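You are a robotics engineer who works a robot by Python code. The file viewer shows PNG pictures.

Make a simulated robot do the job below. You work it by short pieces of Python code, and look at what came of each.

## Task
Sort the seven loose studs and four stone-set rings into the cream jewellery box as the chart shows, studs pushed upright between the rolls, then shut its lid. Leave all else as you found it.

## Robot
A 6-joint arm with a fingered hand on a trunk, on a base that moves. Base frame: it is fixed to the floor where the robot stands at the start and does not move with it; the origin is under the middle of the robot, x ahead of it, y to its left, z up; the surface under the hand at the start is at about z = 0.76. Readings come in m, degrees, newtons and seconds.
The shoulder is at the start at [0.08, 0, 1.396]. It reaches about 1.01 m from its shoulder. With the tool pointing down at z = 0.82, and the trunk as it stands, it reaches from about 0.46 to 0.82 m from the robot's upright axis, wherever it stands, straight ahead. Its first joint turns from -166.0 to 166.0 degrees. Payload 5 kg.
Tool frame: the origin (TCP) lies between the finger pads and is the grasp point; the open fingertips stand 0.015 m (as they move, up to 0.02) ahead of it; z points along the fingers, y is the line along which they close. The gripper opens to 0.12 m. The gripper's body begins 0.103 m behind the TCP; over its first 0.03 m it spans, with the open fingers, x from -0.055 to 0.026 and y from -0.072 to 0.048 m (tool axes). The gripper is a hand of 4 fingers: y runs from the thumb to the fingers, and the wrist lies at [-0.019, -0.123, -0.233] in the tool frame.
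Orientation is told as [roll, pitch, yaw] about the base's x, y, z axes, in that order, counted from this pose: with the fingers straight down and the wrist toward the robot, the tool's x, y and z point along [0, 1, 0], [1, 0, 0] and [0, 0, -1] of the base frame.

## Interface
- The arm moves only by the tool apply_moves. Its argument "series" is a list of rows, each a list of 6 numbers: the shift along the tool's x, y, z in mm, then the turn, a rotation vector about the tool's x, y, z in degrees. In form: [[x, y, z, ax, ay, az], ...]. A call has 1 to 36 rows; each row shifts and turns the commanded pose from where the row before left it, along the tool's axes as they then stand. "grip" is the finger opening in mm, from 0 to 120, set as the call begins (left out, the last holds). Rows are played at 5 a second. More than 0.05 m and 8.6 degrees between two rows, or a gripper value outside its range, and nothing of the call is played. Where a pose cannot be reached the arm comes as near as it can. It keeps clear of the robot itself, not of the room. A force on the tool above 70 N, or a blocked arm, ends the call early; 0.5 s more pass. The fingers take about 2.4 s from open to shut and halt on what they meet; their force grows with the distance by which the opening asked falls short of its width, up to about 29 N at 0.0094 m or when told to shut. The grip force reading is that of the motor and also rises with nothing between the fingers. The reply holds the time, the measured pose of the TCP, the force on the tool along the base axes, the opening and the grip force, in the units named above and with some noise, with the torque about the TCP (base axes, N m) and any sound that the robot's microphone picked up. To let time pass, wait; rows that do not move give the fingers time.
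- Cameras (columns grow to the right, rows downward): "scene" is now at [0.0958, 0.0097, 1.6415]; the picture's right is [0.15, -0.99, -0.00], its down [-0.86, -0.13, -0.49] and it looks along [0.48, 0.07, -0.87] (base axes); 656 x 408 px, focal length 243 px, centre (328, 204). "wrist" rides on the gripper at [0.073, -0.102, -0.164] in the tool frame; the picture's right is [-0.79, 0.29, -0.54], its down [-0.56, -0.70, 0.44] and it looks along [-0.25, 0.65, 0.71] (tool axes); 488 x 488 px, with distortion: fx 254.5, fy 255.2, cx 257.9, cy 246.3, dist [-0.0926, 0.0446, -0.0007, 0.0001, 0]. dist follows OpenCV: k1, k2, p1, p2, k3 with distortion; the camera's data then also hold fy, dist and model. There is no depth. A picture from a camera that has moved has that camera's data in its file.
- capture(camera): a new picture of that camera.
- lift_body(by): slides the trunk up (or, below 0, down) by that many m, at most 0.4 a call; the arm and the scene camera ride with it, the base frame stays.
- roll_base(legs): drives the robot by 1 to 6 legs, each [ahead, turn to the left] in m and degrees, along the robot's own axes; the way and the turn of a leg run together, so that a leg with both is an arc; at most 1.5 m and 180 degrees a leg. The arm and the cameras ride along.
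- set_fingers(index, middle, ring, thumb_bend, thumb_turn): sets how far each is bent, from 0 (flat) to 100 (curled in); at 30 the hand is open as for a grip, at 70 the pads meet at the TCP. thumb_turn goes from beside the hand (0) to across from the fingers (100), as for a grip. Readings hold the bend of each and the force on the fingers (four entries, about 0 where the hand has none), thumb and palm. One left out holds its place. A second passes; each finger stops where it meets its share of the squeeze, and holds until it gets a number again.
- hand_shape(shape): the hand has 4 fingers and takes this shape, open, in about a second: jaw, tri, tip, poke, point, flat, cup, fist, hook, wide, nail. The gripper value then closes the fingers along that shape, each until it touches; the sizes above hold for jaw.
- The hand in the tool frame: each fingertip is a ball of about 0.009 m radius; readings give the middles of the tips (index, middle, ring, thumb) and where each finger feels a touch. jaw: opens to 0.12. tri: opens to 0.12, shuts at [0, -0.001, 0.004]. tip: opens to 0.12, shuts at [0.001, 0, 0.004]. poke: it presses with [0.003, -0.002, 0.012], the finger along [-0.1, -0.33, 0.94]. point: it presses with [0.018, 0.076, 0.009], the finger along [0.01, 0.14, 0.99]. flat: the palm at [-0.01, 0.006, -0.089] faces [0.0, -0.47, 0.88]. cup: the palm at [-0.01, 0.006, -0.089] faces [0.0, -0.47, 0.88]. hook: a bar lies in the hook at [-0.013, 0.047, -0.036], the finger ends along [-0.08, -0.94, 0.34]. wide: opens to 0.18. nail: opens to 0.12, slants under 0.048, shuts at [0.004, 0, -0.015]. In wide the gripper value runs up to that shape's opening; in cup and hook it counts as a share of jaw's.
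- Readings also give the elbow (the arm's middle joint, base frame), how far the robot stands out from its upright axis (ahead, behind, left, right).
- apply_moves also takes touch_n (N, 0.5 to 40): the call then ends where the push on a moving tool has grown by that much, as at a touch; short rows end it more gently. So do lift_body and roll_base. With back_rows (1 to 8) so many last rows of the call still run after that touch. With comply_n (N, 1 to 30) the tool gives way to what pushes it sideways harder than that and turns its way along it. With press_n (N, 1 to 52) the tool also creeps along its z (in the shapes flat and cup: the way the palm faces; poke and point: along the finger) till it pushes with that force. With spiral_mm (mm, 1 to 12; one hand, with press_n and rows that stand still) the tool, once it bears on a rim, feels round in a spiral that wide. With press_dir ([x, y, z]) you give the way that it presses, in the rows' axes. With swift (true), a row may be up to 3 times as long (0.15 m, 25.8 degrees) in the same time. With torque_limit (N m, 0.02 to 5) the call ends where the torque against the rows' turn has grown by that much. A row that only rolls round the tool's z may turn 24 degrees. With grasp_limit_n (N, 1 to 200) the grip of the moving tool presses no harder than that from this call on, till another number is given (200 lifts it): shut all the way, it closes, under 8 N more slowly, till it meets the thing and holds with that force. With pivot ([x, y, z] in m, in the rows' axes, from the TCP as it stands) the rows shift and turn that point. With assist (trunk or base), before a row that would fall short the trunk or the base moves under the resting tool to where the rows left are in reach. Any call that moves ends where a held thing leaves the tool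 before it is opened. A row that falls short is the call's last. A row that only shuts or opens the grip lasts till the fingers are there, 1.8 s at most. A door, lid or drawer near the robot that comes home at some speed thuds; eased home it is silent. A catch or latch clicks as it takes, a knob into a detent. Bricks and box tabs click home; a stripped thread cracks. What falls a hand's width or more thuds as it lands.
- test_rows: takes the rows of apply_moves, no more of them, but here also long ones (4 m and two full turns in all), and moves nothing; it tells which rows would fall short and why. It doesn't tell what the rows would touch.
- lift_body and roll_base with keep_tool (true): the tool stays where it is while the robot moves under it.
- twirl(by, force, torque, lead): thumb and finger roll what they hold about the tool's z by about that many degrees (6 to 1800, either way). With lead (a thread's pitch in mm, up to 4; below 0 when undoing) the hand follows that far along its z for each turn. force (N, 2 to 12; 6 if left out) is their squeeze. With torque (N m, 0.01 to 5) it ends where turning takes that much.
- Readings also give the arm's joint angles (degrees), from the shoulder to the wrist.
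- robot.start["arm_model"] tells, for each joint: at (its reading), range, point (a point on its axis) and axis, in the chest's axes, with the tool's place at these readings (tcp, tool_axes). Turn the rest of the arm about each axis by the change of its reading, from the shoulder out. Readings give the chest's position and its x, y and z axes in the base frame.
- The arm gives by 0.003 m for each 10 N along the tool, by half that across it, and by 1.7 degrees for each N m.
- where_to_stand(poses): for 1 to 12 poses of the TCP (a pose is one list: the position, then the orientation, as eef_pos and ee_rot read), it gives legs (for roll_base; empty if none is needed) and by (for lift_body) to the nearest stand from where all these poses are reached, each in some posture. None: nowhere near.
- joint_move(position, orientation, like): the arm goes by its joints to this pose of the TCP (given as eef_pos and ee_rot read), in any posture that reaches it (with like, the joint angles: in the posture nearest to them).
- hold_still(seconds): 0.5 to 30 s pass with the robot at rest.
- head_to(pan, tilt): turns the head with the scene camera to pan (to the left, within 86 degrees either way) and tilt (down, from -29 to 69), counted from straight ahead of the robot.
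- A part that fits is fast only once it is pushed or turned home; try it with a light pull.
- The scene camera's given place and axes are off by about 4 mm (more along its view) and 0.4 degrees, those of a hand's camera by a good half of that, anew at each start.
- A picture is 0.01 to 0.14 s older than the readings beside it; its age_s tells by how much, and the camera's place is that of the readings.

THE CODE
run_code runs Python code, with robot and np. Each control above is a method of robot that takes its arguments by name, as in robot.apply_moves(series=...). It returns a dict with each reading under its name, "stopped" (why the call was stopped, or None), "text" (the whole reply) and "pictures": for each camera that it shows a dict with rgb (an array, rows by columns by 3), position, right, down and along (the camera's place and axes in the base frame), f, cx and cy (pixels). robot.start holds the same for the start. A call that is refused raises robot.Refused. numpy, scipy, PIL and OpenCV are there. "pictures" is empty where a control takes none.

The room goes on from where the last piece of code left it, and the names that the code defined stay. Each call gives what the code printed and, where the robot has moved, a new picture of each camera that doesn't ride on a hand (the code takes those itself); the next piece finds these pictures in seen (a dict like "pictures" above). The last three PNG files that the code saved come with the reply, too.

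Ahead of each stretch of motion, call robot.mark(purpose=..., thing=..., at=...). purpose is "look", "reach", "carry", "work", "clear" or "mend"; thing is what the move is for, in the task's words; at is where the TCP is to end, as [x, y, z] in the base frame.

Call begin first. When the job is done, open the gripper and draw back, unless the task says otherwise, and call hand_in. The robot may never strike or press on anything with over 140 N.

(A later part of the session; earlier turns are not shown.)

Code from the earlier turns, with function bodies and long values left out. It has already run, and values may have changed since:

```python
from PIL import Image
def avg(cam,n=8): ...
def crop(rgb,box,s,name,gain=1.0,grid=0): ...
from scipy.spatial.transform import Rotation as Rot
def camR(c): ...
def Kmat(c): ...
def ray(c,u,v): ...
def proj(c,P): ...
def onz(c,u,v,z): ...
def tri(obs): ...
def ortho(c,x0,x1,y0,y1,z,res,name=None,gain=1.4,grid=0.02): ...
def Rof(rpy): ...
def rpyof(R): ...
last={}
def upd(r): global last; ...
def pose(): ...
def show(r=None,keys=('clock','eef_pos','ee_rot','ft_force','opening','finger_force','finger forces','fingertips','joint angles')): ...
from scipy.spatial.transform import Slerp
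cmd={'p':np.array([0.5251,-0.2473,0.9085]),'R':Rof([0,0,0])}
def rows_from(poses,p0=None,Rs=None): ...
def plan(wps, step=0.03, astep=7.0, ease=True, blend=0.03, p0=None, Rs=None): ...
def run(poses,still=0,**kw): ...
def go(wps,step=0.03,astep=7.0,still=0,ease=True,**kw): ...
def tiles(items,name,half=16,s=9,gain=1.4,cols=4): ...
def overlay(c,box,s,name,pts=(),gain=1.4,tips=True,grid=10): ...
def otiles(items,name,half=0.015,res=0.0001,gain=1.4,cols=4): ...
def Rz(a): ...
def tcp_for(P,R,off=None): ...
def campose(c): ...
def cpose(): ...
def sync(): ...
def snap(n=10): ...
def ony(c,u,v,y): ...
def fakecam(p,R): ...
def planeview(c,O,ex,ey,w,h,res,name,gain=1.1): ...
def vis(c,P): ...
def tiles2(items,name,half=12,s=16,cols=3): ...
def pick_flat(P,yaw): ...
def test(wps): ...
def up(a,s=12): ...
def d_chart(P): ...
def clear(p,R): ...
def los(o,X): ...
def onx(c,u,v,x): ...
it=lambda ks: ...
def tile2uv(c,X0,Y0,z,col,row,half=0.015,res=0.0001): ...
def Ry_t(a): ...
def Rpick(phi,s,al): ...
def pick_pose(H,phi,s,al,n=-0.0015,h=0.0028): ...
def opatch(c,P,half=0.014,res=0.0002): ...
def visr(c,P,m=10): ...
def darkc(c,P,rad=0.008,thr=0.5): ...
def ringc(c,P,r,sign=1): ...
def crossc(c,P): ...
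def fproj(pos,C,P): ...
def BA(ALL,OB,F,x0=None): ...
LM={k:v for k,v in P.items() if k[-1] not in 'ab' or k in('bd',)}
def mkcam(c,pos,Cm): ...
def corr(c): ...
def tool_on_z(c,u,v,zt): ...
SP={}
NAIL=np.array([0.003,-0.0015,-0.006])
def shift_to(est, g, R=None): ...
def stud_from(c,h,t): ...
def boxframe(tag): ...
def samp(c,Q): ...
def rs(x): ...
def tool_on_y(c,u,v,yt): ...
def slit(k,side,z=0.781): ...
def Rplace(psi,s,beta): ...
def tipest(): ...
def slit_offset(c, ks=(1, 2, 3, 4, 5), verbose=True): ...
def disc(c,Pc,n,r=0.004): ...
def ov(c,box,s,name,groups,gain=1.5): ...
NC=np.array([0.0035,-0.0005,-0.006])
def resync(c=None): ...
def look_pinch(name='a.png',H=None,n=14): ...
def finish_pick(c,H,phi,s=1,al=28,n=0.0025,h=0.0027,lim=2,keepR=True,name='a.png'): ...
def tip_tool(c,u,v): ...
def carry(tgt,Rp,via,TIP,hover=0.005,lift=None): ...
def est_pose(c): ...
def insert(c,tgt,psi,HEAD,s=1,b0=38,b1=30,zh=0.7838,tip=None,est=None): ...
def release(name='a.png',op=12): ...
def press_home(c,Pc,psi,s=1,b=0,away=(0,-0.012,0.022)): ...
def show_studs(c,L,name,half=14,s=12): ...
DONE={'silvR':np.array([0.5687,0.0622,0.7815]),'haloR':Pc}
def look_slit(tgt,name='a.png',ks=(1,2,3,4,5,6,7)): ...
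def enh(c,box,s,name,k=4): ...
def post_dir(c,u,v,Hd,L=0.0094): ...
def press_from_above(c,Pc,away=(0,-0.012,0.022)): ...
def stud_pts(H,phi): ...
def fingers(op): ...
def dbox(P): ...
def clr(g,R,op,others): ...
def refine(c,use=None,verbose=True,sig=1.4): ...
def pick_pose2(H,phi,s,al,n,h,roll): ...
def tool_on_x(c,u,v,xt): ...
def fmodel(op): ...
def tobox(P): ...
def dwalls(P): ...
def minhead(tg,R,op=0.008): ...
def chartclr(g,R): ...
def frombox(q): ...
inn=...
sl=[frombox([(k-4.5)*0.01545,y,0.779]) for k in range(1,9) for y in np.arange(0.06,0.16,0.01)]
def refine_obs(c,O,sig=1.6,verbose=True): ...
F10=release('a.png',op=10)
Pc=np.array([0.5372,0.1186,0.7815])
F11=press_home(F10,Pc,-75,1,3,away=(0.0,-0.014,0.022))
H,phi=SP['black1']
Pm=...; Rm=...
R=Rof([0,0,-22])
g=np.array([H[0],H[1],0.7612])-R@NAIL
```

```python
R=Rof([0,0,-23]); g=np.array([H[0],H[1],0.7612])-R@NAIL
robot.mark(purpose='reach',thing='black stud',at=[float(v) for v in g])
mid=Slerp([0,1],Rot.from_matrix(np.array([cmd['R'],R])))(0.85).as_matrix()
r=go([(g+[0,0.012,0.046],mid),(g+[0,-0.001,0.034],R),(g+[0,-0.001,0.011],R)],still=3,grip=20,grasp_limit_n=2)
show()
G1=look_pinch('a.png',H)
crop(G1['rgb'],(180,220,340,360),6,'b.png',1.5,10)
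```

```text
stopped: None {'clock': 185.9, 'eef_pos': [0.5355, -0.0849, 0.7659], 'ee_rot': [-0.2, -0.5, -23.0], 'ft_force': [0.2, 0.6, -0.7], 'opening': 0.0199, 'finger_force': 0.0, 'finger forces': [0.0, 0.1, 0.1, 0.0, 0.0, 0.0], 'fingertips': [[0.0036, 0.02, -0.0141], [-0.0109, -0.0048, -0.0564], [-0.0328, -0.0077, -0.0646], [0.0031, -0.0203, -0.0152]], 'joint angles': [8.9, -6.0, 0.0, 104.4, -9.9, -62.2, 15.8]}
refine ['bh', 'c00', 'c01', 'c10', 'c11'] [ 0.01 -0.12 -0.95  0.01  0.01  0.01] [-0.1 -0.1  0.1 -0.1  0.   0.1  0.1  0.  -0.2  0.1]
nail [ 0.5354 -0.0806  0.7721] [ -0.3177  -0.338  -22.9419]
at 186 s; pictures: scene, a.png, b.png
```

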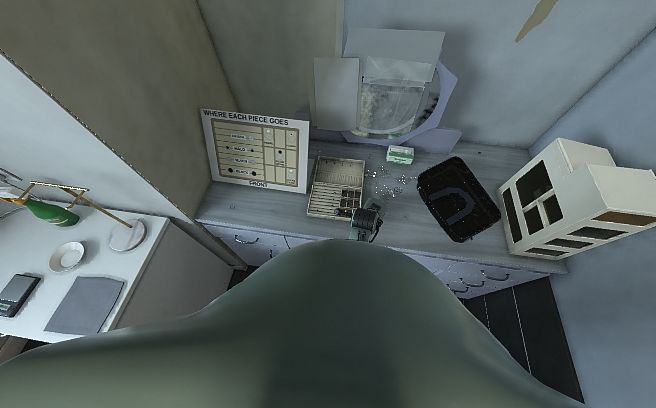

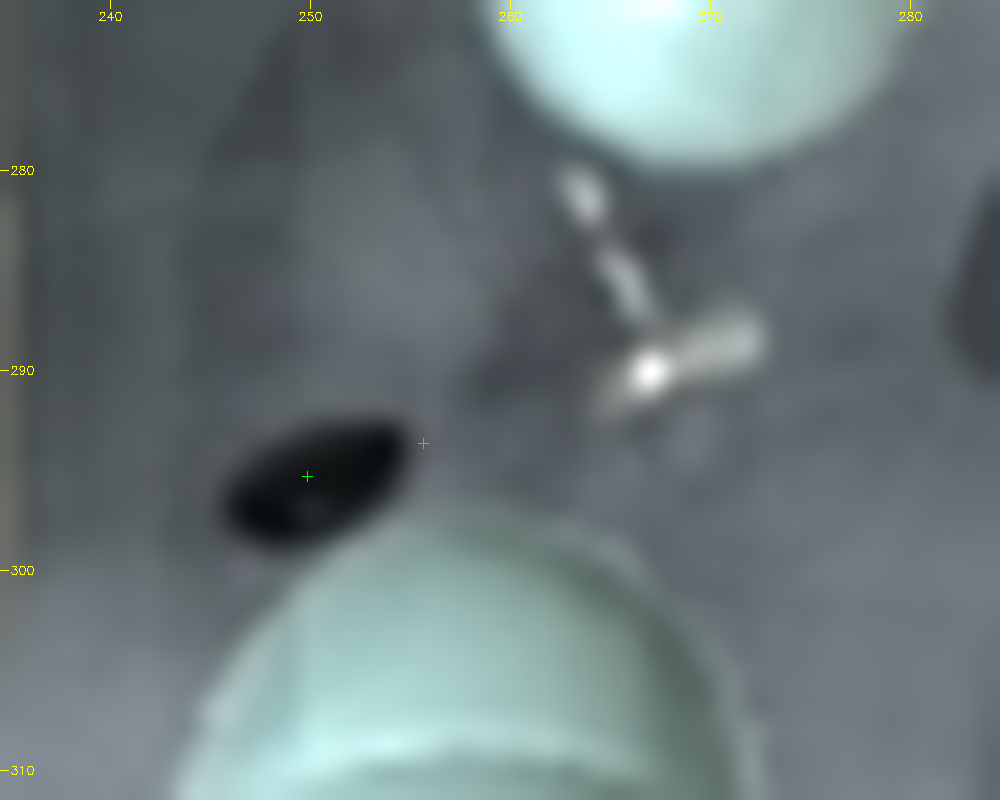

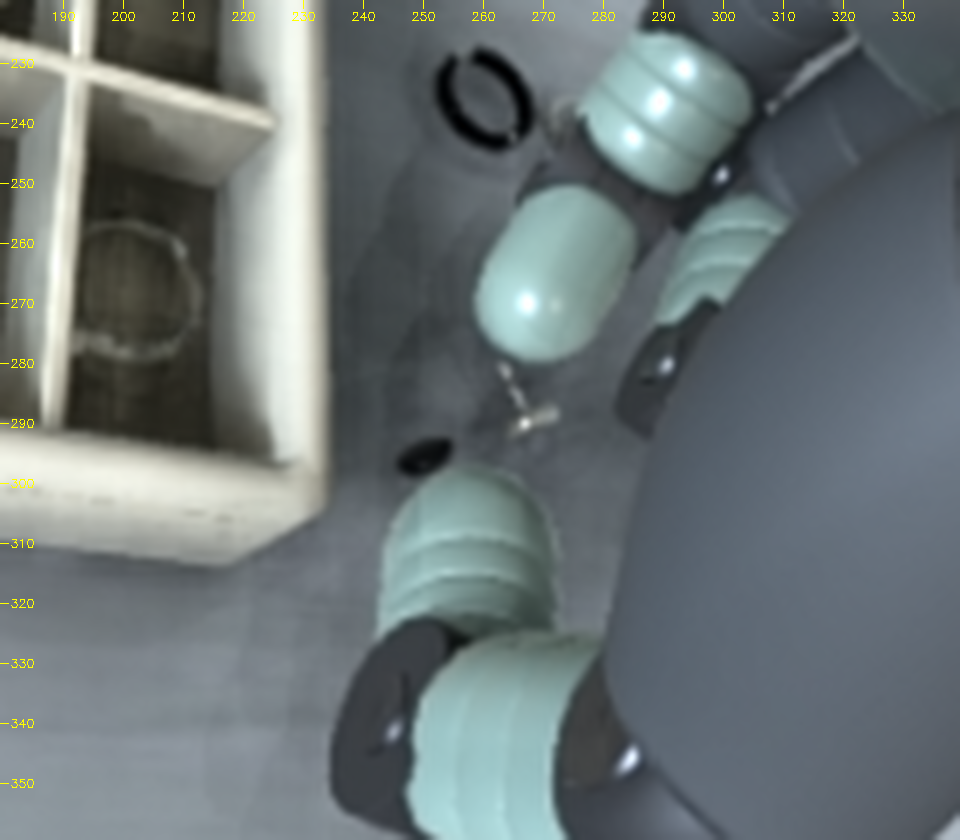

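```python
Hs,phs,Ls=stud_from(G1,(268.3,289.9),(262.8,279.9)); print('silv1',Hs,phs,Ls); SP['silv1']=(Hs,phs)
Hb=onz(G1,250.2,295.6,0.7637); print(Hb)
N=np.array([Hb[0],Hb[1],0.7614])+0.0008*np.array([np.cos(np.radians(phi)),np.sin(np.radians(phi)),0])
d=N-(G1['tp']+G1['tR']@NAIL); print(d)
t=cmd['p']+d; Rc=cmd['R']
r=run([(t+[0,0,0.007],Rc),(t+[0,0,0.003],Rc),(t,Rc)],still=2); print(r['finger forces'],r.get('mean force'))
c1=refine(snap(6),verbose=False); print('nail-H',(c1['tp']+c1['tR']@NAIL-Hb)*1000)
r=run([],still=3,grip=0,grasp_limit_n=2); print('closed',r['opening'],r['finger forces'],r.get('touch'))
c2=mkcam(snap(10),c1['position'],camR(c1))
overlay(c1,(235,272,285,312),12,'t1.png',tips=False,pts=[Hb],gain=1.8); overlay(c2,(235,272,285,312),12,'t2.png',tips=False,gain=1.8)
Image.fromarray(np.hstack([np.array(Image.open('t1.png')),np.array(Image.open('t2.png'))])).save('a.png')
import os; os.remove('t1.png'); os.remove('t2.png')
```

```text
silv1 [ 0.5446 -0.0996  0.7637] 15.832762058587356 0.010910500001159248
[ 0.5365 -0.0809  0.7637]
[ 0.0006 -0.0008 -0.0107]
[0.1, 0.0, 0.1, 0.0, 0.0, 0.1] [-0.06, -0.43, -0.25]
nail-H [ 0.4886 -1.1334 -2.755 ]
closed 0.0 [3.0, 0.0, 0.1, 0.1, 2.3, 0.0] [[0.0046, -0.0003, -0.0102], None, None, [0.0057, -0.0068, -0.0096]]
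at 189 s; pictures: scene, a.png
```

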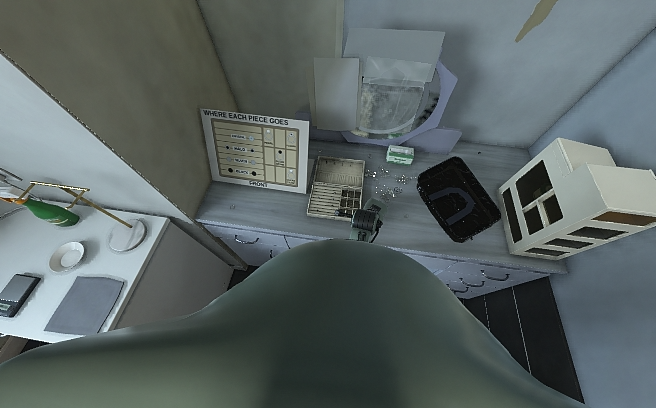

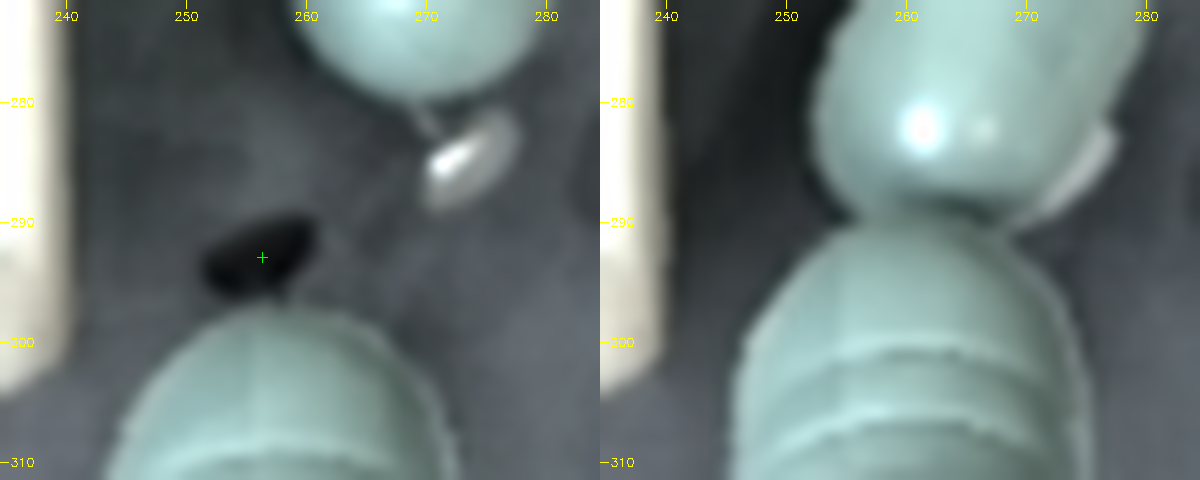

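```python
print(stud_from(c1,(273.8,284.8),(266,277)))
Hs,phs=SP['silv1']
for s in(1,-1):
  for dphi in(0,8,15,22,30):
    L=[]
    for op in(0.013,0.016,0.02):
        g,R=pick_pose(Hs,phs+dphi,s,28,0.003,0.0032); Pm,Rm=fmodel(op); Pw=g+Pm@R.T
        L.append(round(min(dbox(p)-r for p,r in zip(Pw,Rm))*1000,1))
    print(s,dphi,rpyof(R).round(0),L)
g,R=pick_pose(Hs,phs,-1,28,0.003,0.0032); print(test([(g+[0,0,0.03],R),(g,R)]))
```

```text
(array([ 0.5464, -0.0987,  0.7637]), np.float64(34.490626213693886), np.float64(0.00944512891726445))
1 0 [ 28.   0. -74.] [np.float64(-10.3), np.float64(-11.6), np.float64(-12.4)]
1 8 [ 28.   0. -66.] [np.float64(-6.6), np.float64(-7.7), np.float64(-8.7)]
1 15 [ 28.   0. -59.] [np.float64(-2.0), np.float64(-3.0), np.float64(-4.2)]
1 22 [ 28.   0. -52.] [np.float64(2.8), np.float64(2.1), np.float64(1.5)]
1 30 [ 28.   0. -44.] [np.float64(8.8), np.float64(8.4), np.float64(8.1)]
-1 0 [-28.   0. 106.] [np.float64(-10.7), np.float64(-10.7), np.float64(-10.7)]
-1 8 [-28.   0. 114.] [np.float64(-6.1), np.float64(-6.5), np.float64(-7.0)]
-1 15 [-28.   0. 121.] [np.float64(-0.2), np.float64(-0.7), np.float64(-1.2)]
-1 22 [-28.   0. 128.] [np.float64(5.3), np.float64(4.8), np.float64(4.3)]
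-1 30 [-28.   0. 136.] [np.float64(11.2), np.float64(10.8), np.float64(10.1)]
every row is in reach
fingertips at the last pose, as now bent (base frame): [[0.538, -0.093, 0.769], [0.534, -0.105, 0.817], [0.55, -0.104, 0.836], [0.544, -0.112, 0.773]]
at 189 s; pictures: scene
```

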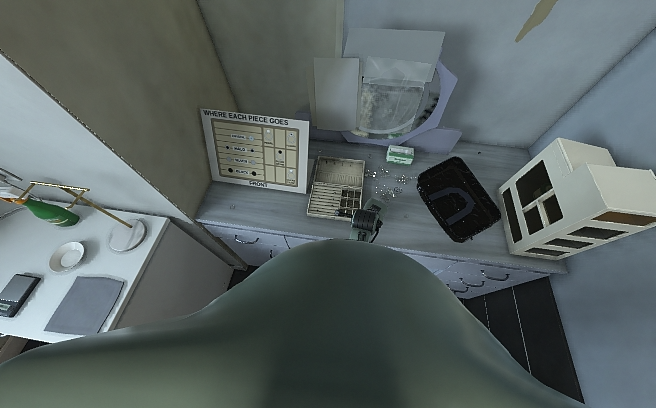

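```python
LM.pop('b1',None)
robot.mark(purpose='carry',thing='black stud',at=[0.517,-0.165,0.757])
p=cmd['p'].copy(); Rc=cmd['R']
r=run([(p+[0,0,0.004],Rc),(p+[0,0,0.011],Rc),(p+[-0.003,-0.006,0.02],Rc),(p+[-0.008,-0.018,0.026],Rz(-3)@Rc),(p+[-0.012,-0.028,0.028],Rz(-7)@Rc)],still=1); print(r['opening'],r['finger forces'],r.get('touch'))
G2=refine(snap(14)); overlay(G2,(205,260,295,320),12,'a.png',tips=False,pts=[Hs,Hb],gain=1.6)
```

```text
0.0 [0.1, 0.0, 0.1, 0.0, 0.1, 0.0] None
refine ['bd', 'bh', 'c00', 'c01', 'c10', 'c11'] [-0.08  0.44 -0.33  0.01  0.01 -0.02] [ 0.1  0.1 -0.2 -0.   0.1 -0.1 -0.2  0.1  0.   0.   0.1  0. ]
at 190 s; pictures: scene, a.png
```

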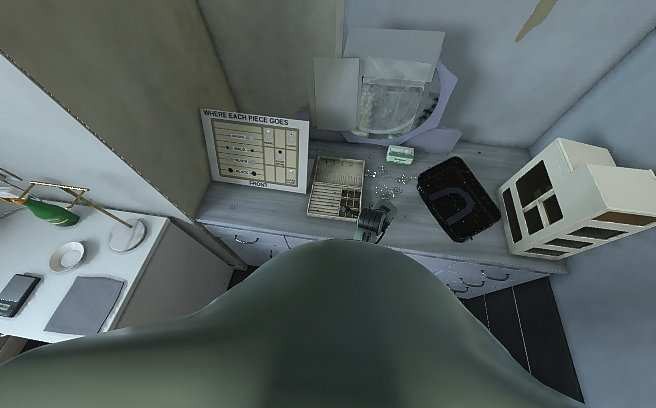

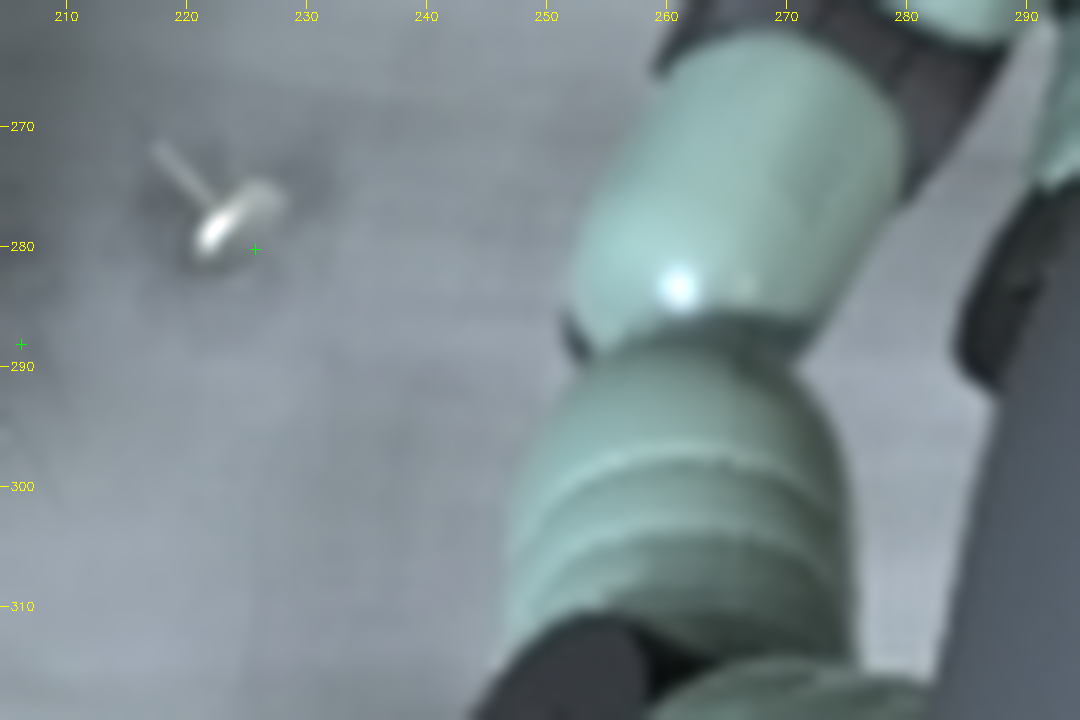

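```python
crop(G2['rgb'],(100,150,400,420),4,'a.png',1.4,20)
ortho(G2,0.43,0.66,-0.22,0.0,0.762,0.00025,'b.png',1.5)
S1=avg('scene',12); crop(S1['rgb'],(330,180,420,250),12,'c.png',1.8,10)
show()
```

```text
stopped: None {'clock': 190.3, 'eef_pos': [0.5232, -0.114, 0.7825], 'ee_rot': [0.2, -0.4, -30.1], 'ft_force': [-0.4, 0.7, 0.1], 'opening': 0.0, 'finger_force': 1.5, 'finger forces': [0.1, 0.0, 0.1, 0.0, 0.1, 0.0], 'fingertips': [[0.0064, 0.005, -0.015], [-0.0112, -0.0044, -0.0607], [-0.0333, -0.0072, -0.0691], [0.0025, -0.0108, -0.0162]], 'joint angles': [11.8, -6.5, 0.0, 107.8, -12.1, -65.6, 19.8]}
at 190 s; pictures: a.png, b.png, c.png
```

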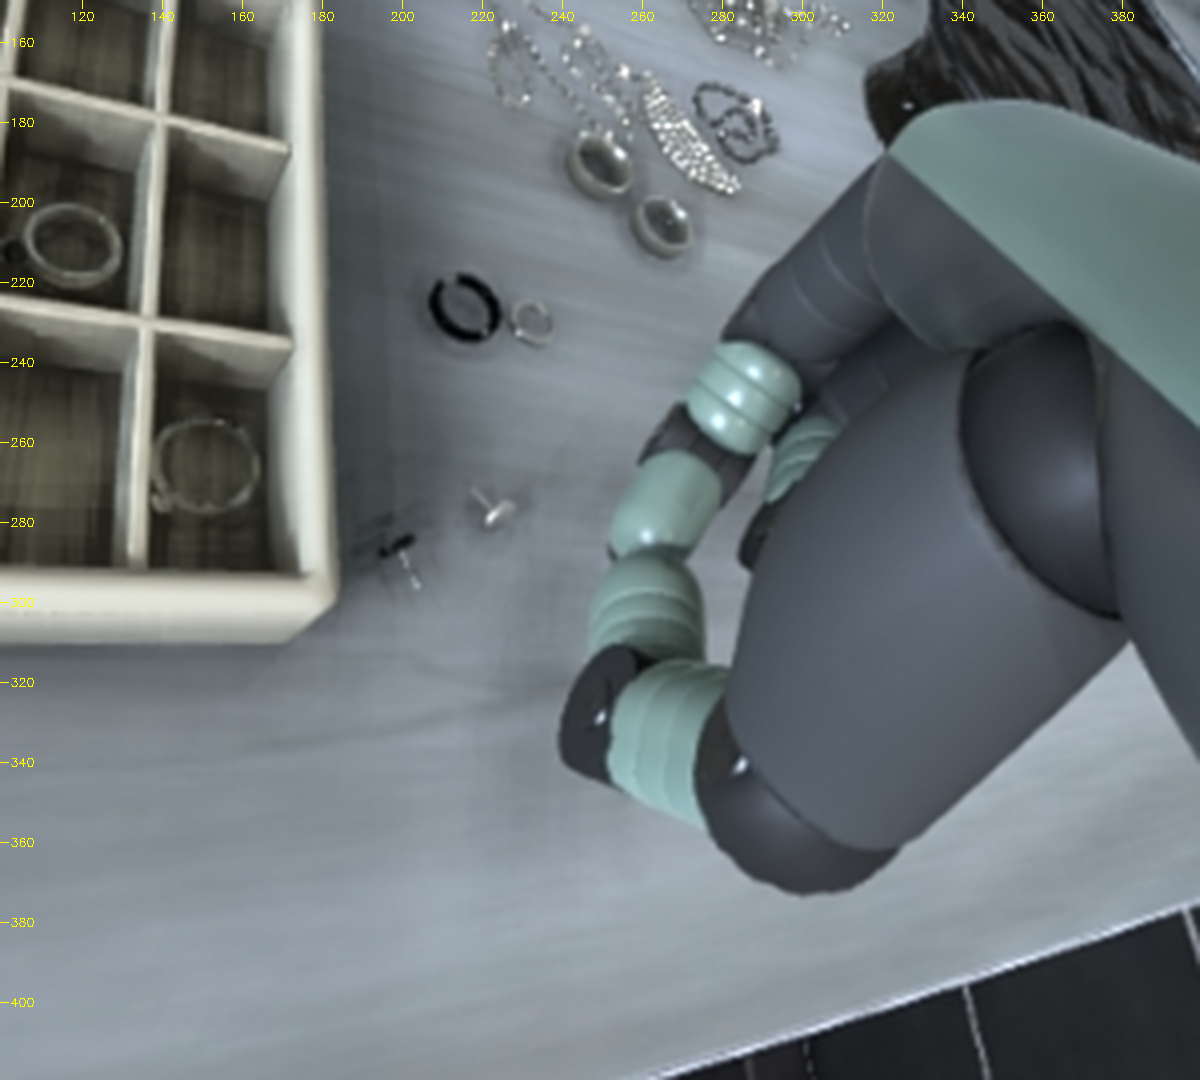

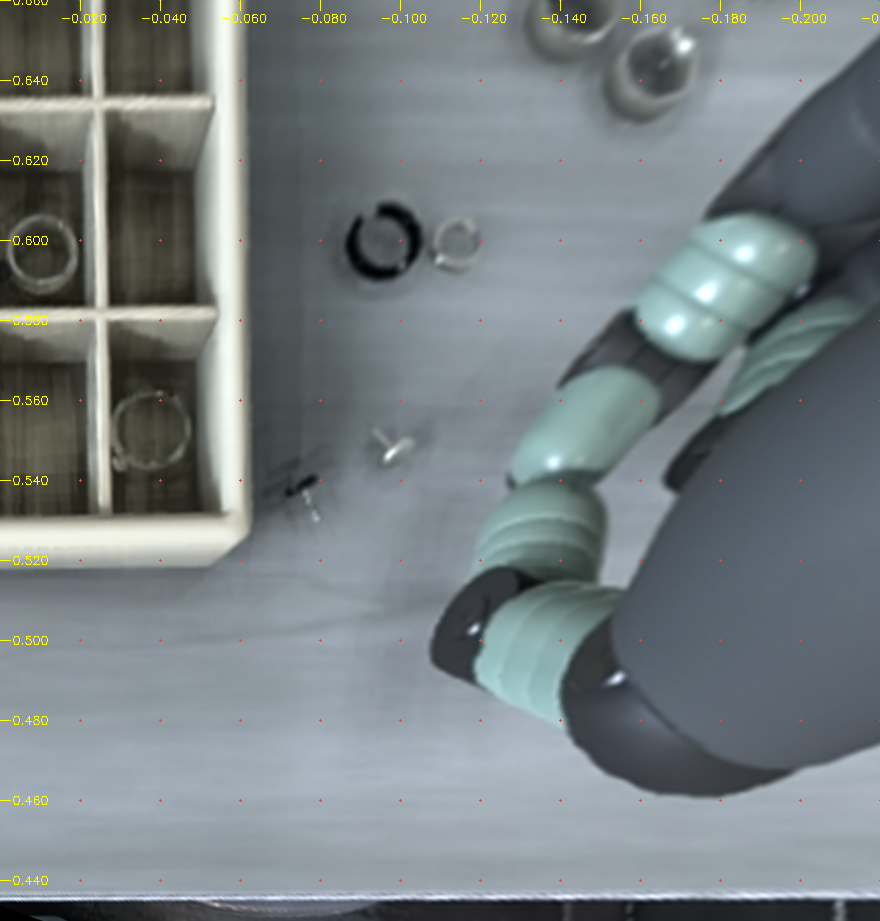

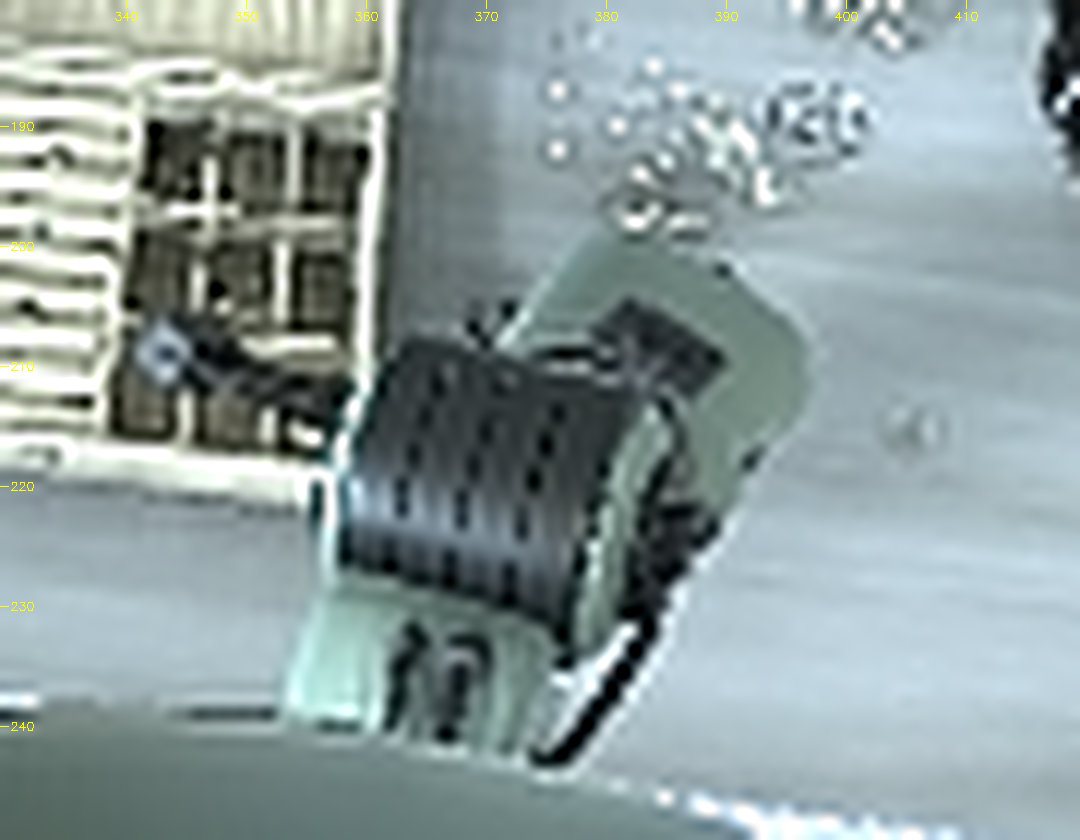

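```python
tiles2([(G2,224,276,'silv'),(G2,200,290,'black')],'a.png',half=12,s=20,cols=2)
SP['silv1']=stud_from(G2,(224.2,277.7),(217.2,271.6))[:2]; print(stud_from(G2,(224.2,277.7),(217.2,271.6)))
SP['black1']=stud_from(G2,(198.2,285.3),(203.4,296.2))[:2]; print(stud_from(G2,(198.2,285.3),(203.4,296.2)))
Hs,phs=SP['silv1']; B=stud_pts(*SP['black1'])
for dphi in(0,4,8,12):
  for roll in (0,5):
    L=[]
    for op in(0.014,0.018):
        g,R=pick_pose2(Hs,phs+dphi,1,28,0.003,0.0032,roll); Pm,Rm=fmodel(op); Pw=g+Pm@R.T
        L.append((round(min(dbox(p)-r for p,r in zip(Pw,Rm))*1000,1),round(min((np.linalg.norm(B-p,axis=1)-r).min() for p,r in zip(Pw,Rm))*1000,1),round((Pw[:,2]-Rm-0.76).min()*1000,1)))
    print(dphi,roll,rpyof(R).round(0),[tuple(float(v) for v in l) for l in L])
```

```text
(array([ 0.5469, -0.0983,  0.7637]), np.float64(34.200375011731104), np.float64(0.008678794337770227))
(array([ 0.5386, -0.0741,  0.7637]), np.float64(-145.788529673154), np.float64(0.010019238477586163))
0 0 [ 28.   0. -56.] [(-1.9, 1.1, 0.8), (-3.2, 0.6, 0.8)]
0 5 [ 28.   5. -58.] [(-1.7, 2.1, -0.0), (-3.3, 1.6, -0.2)]
4 0 [ 28.   0. -52.] [(0.8, 2.2, 0.8), (-0.2, 1.8, 0.8)]
4 5 [ 28.   5. -54.] [(0.6, 3.0, -0.0), (-0.7, 2.5, -0.2)]
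8 0 [ 28.   0. -48.] [(3.8, 3.3, 0.8), (3.0, 2.8, 0.8)]
8 5 [ 28.   5. -50.] [(3.3, 4.0, -0.0), (2.2, 3.4, -0.2)]
12 0 [ 28.   0. -44.] [(6.8, 4.4, 0.8), (6.2, 3.9, 0.8)]
12 5 [ 28.   5. -46.] [(6.1, 5.0, -0.0), (5.3, 4.3, -0.2)]
at 190 s; pictures: a.png
```

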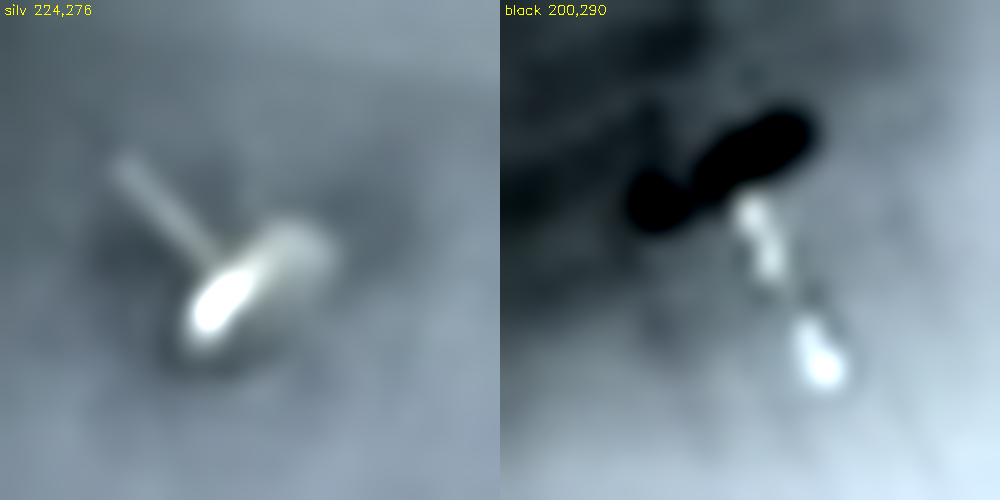

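```python
SP['silv1']=stud_from(G2,(224.6,277.7),(217.6,271.6))[:2]; SP['black1']=stud_from(G2,(198.6,285.9),(203.6,296.2))[:2]; print(SP['silv1'],SP['black1'])
Hs,phs=SP['silv1']; B=stud_pts(*SP['black1'])
def clear_path(ps,op,others=()):
    Pm,Rm=fmodel(op); out=[]
    for g,R in ps:
        Pw=g+Pm@R.T
        out.append((min(dbox(p)-r for p,r in zip(Pw,Rm)),min([min((np.linalg.norm(S-p,axis=1)-r).min() for p,r in zip(Pw,Rm)) for S in others]+[1]),(Pw[:,2]-Rm-0.76).min()))
    return (np.array(out)*1000).round(1)
g,R=pick_pose(Hs,43,1,28,0.003,0.0032)
ps=plan([(g+[-0.002,-0.003,0.016],R),(g+[0,0,0.006],R)],step=0.012,astep=7)
print(clear_path(ps,0.018,[B,stud_pts(Hs,phs)]).T)
robot.mark(purpose='reach',thing='silver stud',at=[float(v) for v in g])
r=run(ps,still=3,grip=18); print(r['finger forces'])
G3=look_pinch('a.png',Hs)
```

```text
(array([ 0.5469, -0.0987,  0.7637]), np.float64(34.18244126767518)) (array([ 0.5381, -0.0744,  0.7637]), np.float64(-144.74560438703307))
[[33.4 29.8 25.3 20.7 15.8 10.5  5.9  4. ]
 [26.  24.2 22.5 21.2 20.  15.8 10.9  6.6]
 [28.6 26.7 24.3 21.9 19.6 16.3 11.1  6.8]]
[0.0, 0.0, 0.1, 0.0, 0.0, 0.0]
refine ['bd', 'bh', 'c00', 'c01', 'c10', 'c11'] [ 1.03  0.25  0.42  0.   -0.01 -0.01] [ 0.1  0.  -0.1  0.  -0.1 -0.1  0.1 -0.1 -0.1  0.1  0.1  0. ]
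nail [ 0.5489 -0.096   0.7702] [ 27.6703  -0.2232 -47.2348]
at 193 s; pictures: scene, a.png
```

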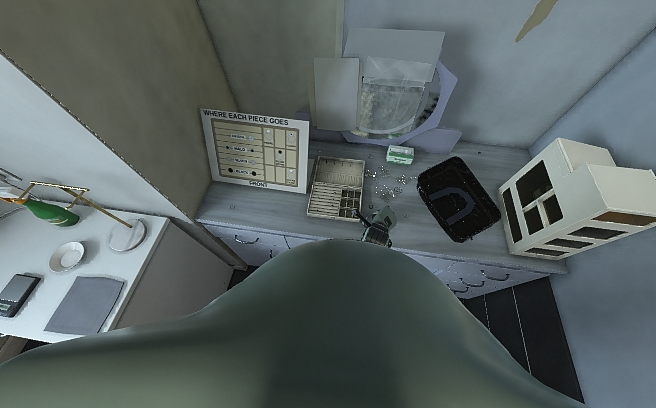

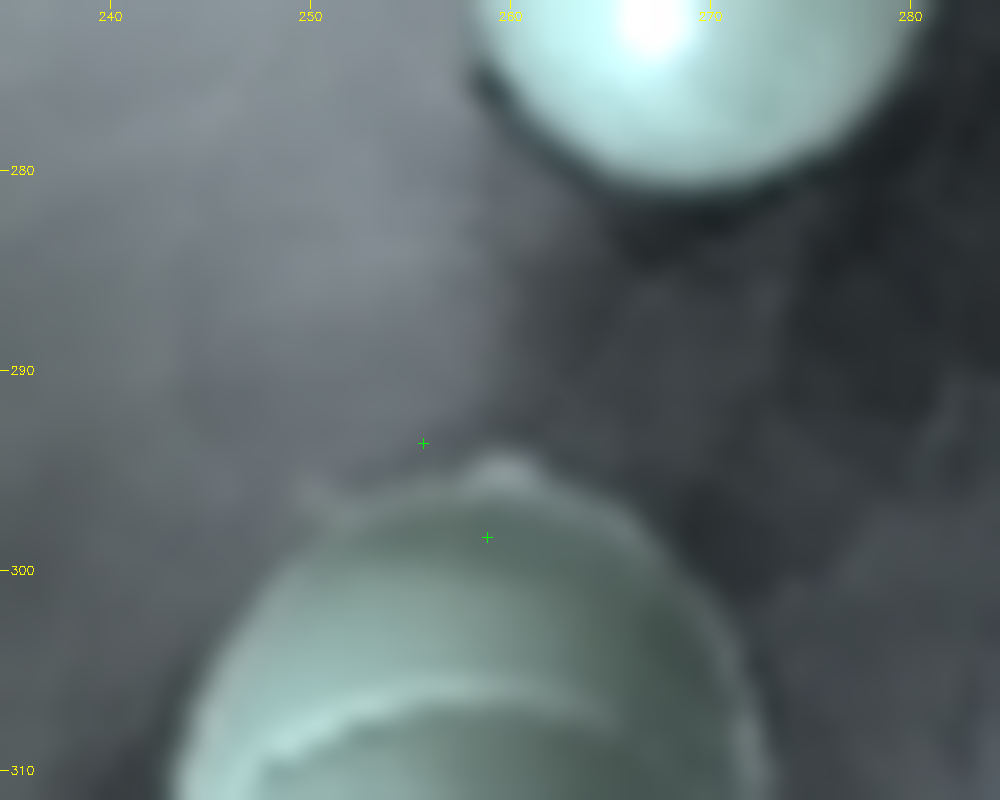

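```python
ov(G3,(240,284,275,310),26,'a.png',[((0,255,0),stud_pts(Hs,phs))],1.8)
print(onz(G3,249.7,295.9,0.7604),Hs+0.0088*np.array([np.cos(np.radians(phs)),np.sin(np.radians(phs)),0]))
```

```text
[ 0.5537 -0.0944  0.7604] [ 0.5542 -0.0938  0.7637]
at 193 s; pictures: a.png
```

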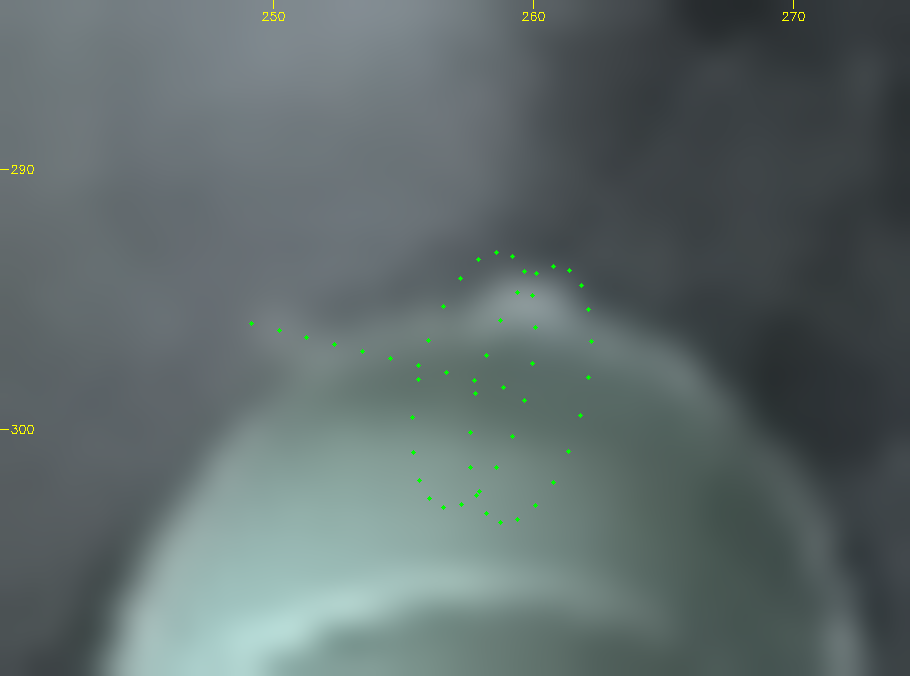

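```python
Hs2=Hs+np.array([-0.0003,-0.0001,0])
c1,c2=finish_pick(G3,Hs2,42.5,1,28,n=0.003,h=0.0032)
```

```text
move [-0.     -0.0007 -0.007 ] 0.4780618384673161
down [0.0, 0.1, 0.1, 0.0, 0.9, 0.0] [-0.25, 0.12, 0.09]
nail-H [ 1.8003  1.8984 -0.637 ]
closed 0.0023 [1.9, 0.0, 0.1, 0.0, 1.9, 0.1] [[0.0033, 0.0018, -0.0091], None, None, [0.002, -0.0055, -0.0069]]
at 195 s; pictures: scene, a.png
```

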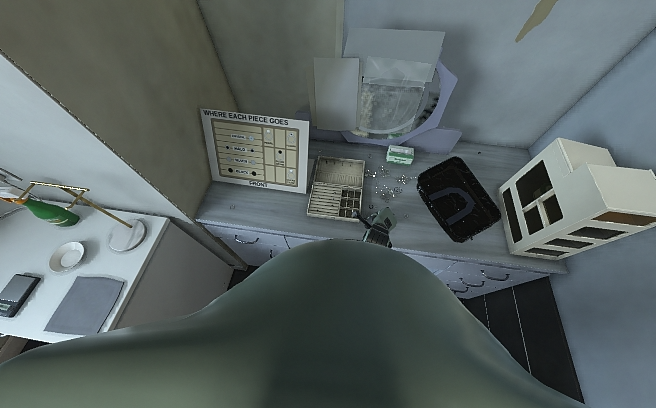

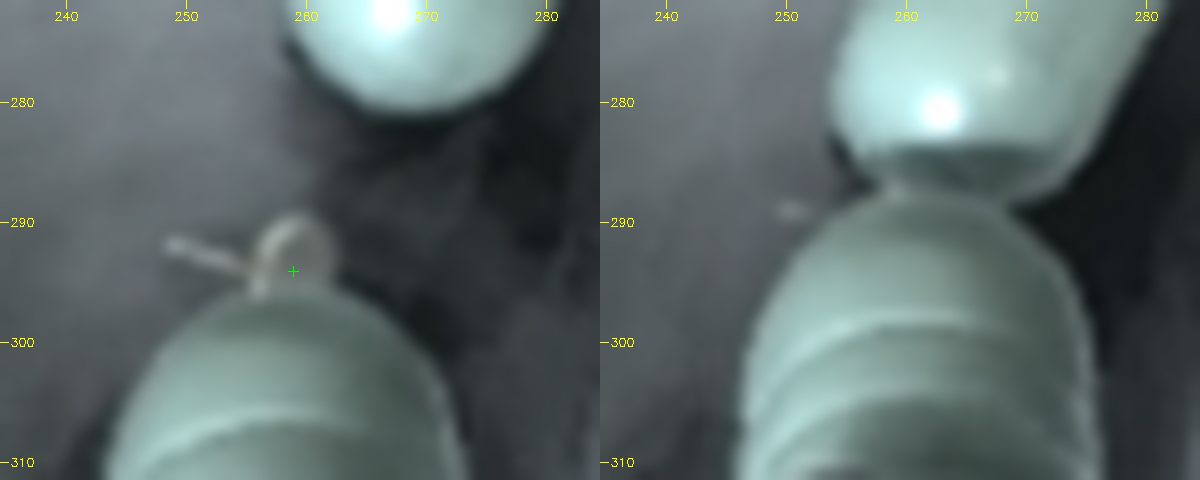

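```python
HEAD=np.array([0.0025,-0.0018,-0.008])
TIP=tip_tool(c2,249.3,288.8); print(TIP,np.linalg.norm(TIP-HEAD)); print(post_dir(c2,249.3,288.8,HEAD))
tgt=slit(3,'L')-[0,0.002,0]; print(tgt)
for psi in(-10,0,10):
    for b in(38,30):
        Rp=Rplace(psi,1,b); z,g=minhead(tgt,Rp); print(psi,b,round(z,4),round(chartclr(g,Rp),3),(Rp@(TIP-HEAD)*1000).round(1),test([(g,Rp)]).split('\n')[0])
```

```text
[ 0.0073  0.0026 -0.0006] 0.009836562582305216
[(array([ 0.0075,  0.0023, -0.0012]), array([0.5346, 0.4315, 0.7266])), (array([ 0.0113, -0.0039, -0.0106]), array([ 0.934 , -0.2266, -0.2761]))]
[0.5677 0.1227 0.781 ]
-10 38 0.7862 0.04 [ 4.2 -1.5 -8.8] every row is in reach
-10 30 0.7854 0.047 [ 4.4 -0.3 -8.8] every row is in reach
0 38 0.7862 0.039 [ 4.4 -0.7 -8.8] every row is in reach
0 30 0.7854 0.043 [ 4.4  0.5 -8.8] every row is in reach
10 38 0.7862 0.037 [ 4.5  0.  -8.8] every row is in reach
10 30 0.7854 0.04 [ 4.3  1.2 -8.8] every row is in reach
at 195 s; pictures: scene
```

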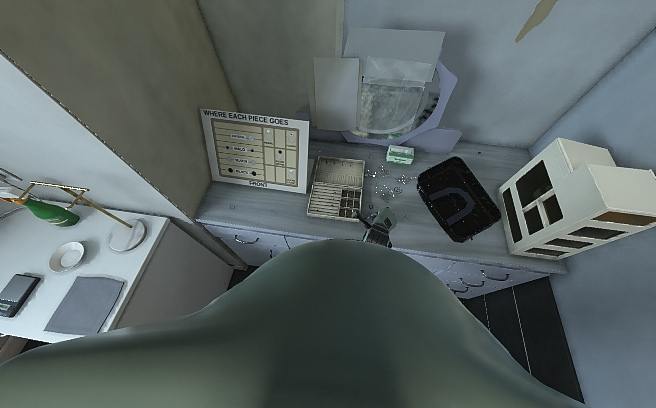

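```python
Rp=Rplace(-5,1,32)
robot.mark(purpose='carry',thing='silver stud',at=[float(v) for v in np.array([tgt[0],tgt[1],0.7855])-Rp@HEAD])
gq=tgt-Rp@TIP
Rm_=Slerp([0,1],Rot.from_matrix(np.array([cmd['R'],Rp])))(0.55).as_matrix()
g=carry(tgt,Rp,[(np.array([0.556,0.01,0.815]),Rm_)],TIP,hover=0.007)
G4=refine(snap(16))
print('tip',G4['tp']+G4['tR']@TIP,np.array(last['eef_pos'])+Rof(last['ee_rot'])@TIP,tgt)
overlay(G4,(225,270,280,315),18,'a.png',tips=False,pts=[tgt+[0,y,-0.001] for y in(-0.01,0,0.01)],gain=1.4)
show_studs(G4,list(DONE.values()),'b.png',half=12,s=10)
```

```text
0.002 [1.7, 0.0, 0.1, 0.0, 1.6, 0.0] [[0.0031, 0.0024, -0.0097], None, None, [0.0034, -0.0054, -0.0074]]
refine [] [0. 0. 0. 0. 0. 0.] []
tip [0.5668 0.1224 0.7873] [0.5669 0.1234 0.7889] [0.5677 0.1227 0.781 ]
at 199 s; pictures: scene, a.png, b.png
```

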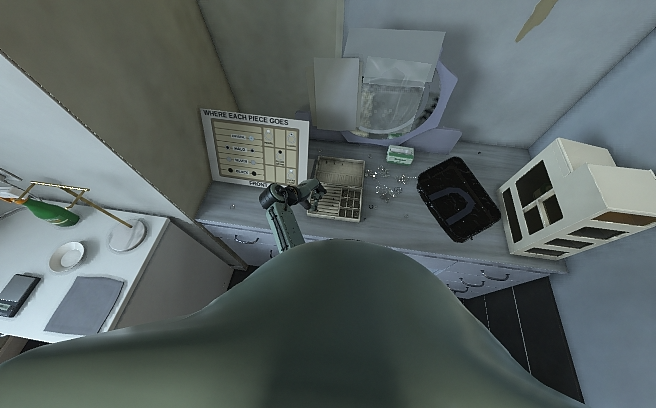

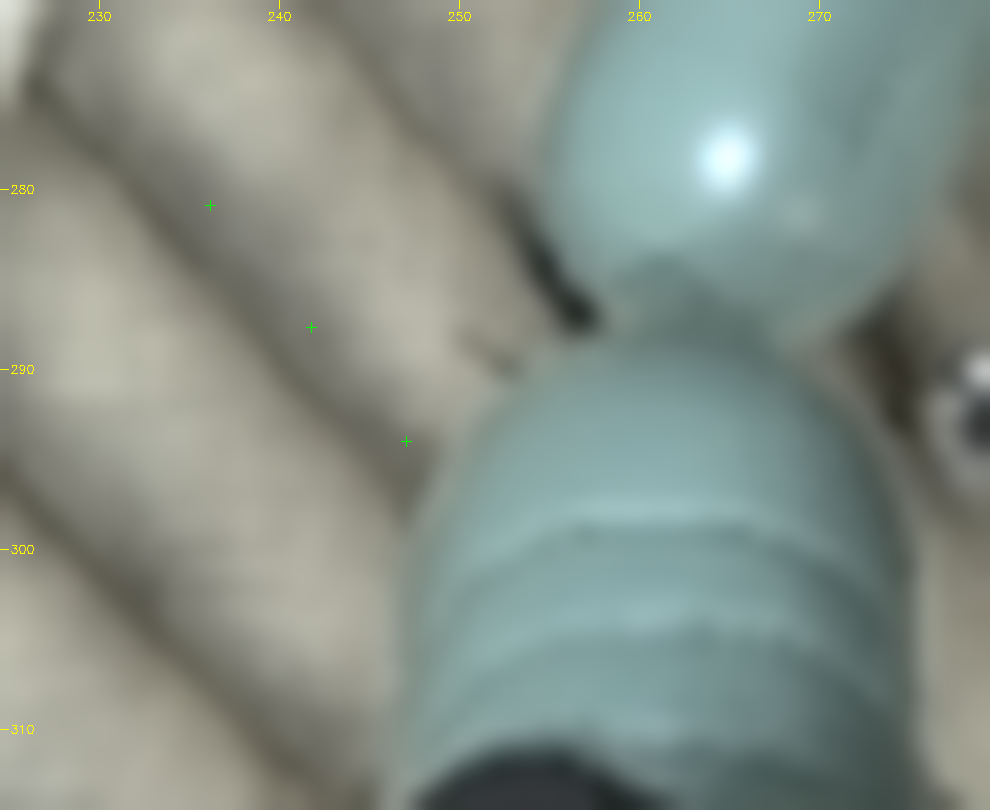

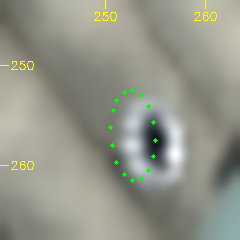

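```python
for Hd in (np.array([0.0025,-0.0018,-0.008]),np.array([0.0032,-0.0015,-0.0085]),np.array([0.0015,-0.001,-0.008])):
    T_,d_=post_dir(G4,250.2,288.2,Hd)[0]; print(Hd,T_,d_, 'world',G4['tR']@d_, 'mid px',proj(G4,G4['tp']+G4['tR']@(T_-0.004*d_)))
print([(k,round(a-b,1)) for k,t,a,b in slit_offset(G4,(1,2,3,4,5,6,7))])
G4r=refine_obs(G4,[(DONE['haloL'],(254.4,257.6)),(DONE['haloR'],(280.0,293.0))])
ov(G4,(170,190,300,350),7,'a.png',[((255,255,0),sl),((0,255,0),list(DONE.values())),((255,0,0),inn)],1.2)
print(proj(G4,DONE['haloR']))
```

```text
[ 0.0025 -0.0018 -0.008 ] [ 0.0071  0.0031 -0.0014] [0.4858 0.5176 0.7044] world [ 0.5216 -0.0108 -0.8531] mid px [[253.2077 290.415 ]]
[ 0.0032 -0.0015 -0.0085] [ 0.007   0.0031 -0.0013] [0.4067 0.4932 0.769 ] world [ 0.4881 -0.1095 -0.8659] mid px [[253.099  290.0047]]
[ 0.0015 -0.001  -0.008 ] [ 0.0072  0.0029 -0.0016] [0.6014 0.4173 0.6813] world [ 0.4318  0.108  -0.8955] mid px [[253.7631 290.3455]]
[(1, np.float64(0.8)), (2, np.float64(1.0)), (3, np.float64(1.0)), (4, np.float64(1.1)), (5, np.float64(1.2)), (6, np.float64(1.3)), (7, np.float64(1.3))]
refine [ 0.23  0.66 -1.46  0.06  0.02  0.  ] [ 0.3 -0.  -0.9 -0. ]
[[277.3779 292.3987]]
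at 199 s; pictures: a.png
```

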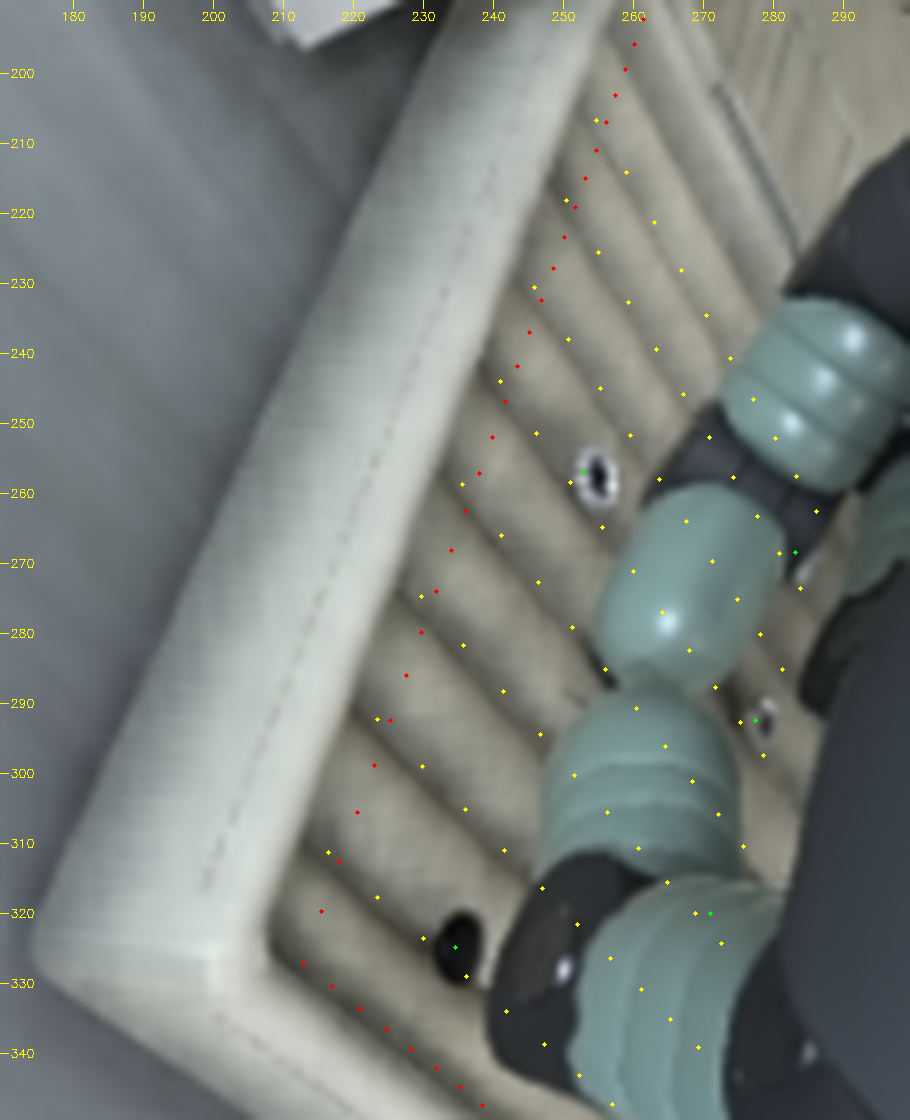

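```python
G4r=refine_obs(G4,[(DONE['haloL'],(254.6,257.6)),(DONE['haloR'],(279.0,292.6)),(DONE['blackL'],(235.0,324.7))])
HEAD=np.array([0.0028,-0.0012,-0.0083]); TIP=np.array([0.0071,0.003,-0.0014])
print('tip',G4r['tp']+G4r['tR']@TIP,'eef',np.array(last['eef_pos'])+Rof(last['ee_rot'])@TIP)
Ry_w=lambda a: Rot.from_euler('y',a,degrees=True).as_matrix()
Pm,Rm=fmodel(0.002)
HL=np.array(disc(None,DONE['haloL']+[0,0,0.001],[0,0,1]))
for pit in(0,4,7,10):
    Rq=Ry_w(pit)@Rplace(-5,1,31); g=np.array([tgt[0],tgt[1],0.7856])-Rq@HEAD; Pw=g+Pm@Rq.T
    print(pit,(Rq@(TIP-HEAD)*1000).round(1),((dwalls(Pw)-Rm)[Rm>0].min()*1000).round(1),(Pw[Rm==0][:,2].min()).round(4),round(min((np.linalg.norm(HL-p,axis=1)-r).min() for p,r in zip(Pw,Rm))*1000,1),round(chartclr(g,Rq),3),test([(g,Rq)]).split('\n')[0])
```

```text
refine [-0.29  0.76 -0.63  0.04  0.06  0.03] [-0.5 -0.3 -0.5  0.   1.   0.3]
tip [0.5669 0.1235 0.7872] eef [0.5673 0.1235 0.7896]
0 [ 4.2 -0.2 -8.1] 0.2 0.7811 2.9 0.045 every row is in reach
4 [ 3.6 -0.2 -8.4] -0.6 0.7806 1.1 0.041 every row is in reach
7 [ 3.2 -0.2 -8.6] -1.3 0.7803 -0.3 0.038 every row is in reach
10 [ 2.7 -0.2 -8.7] -2.0 0.78 -1.7 0.035 every row is in reach
at 199 s; pictures: scene
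```

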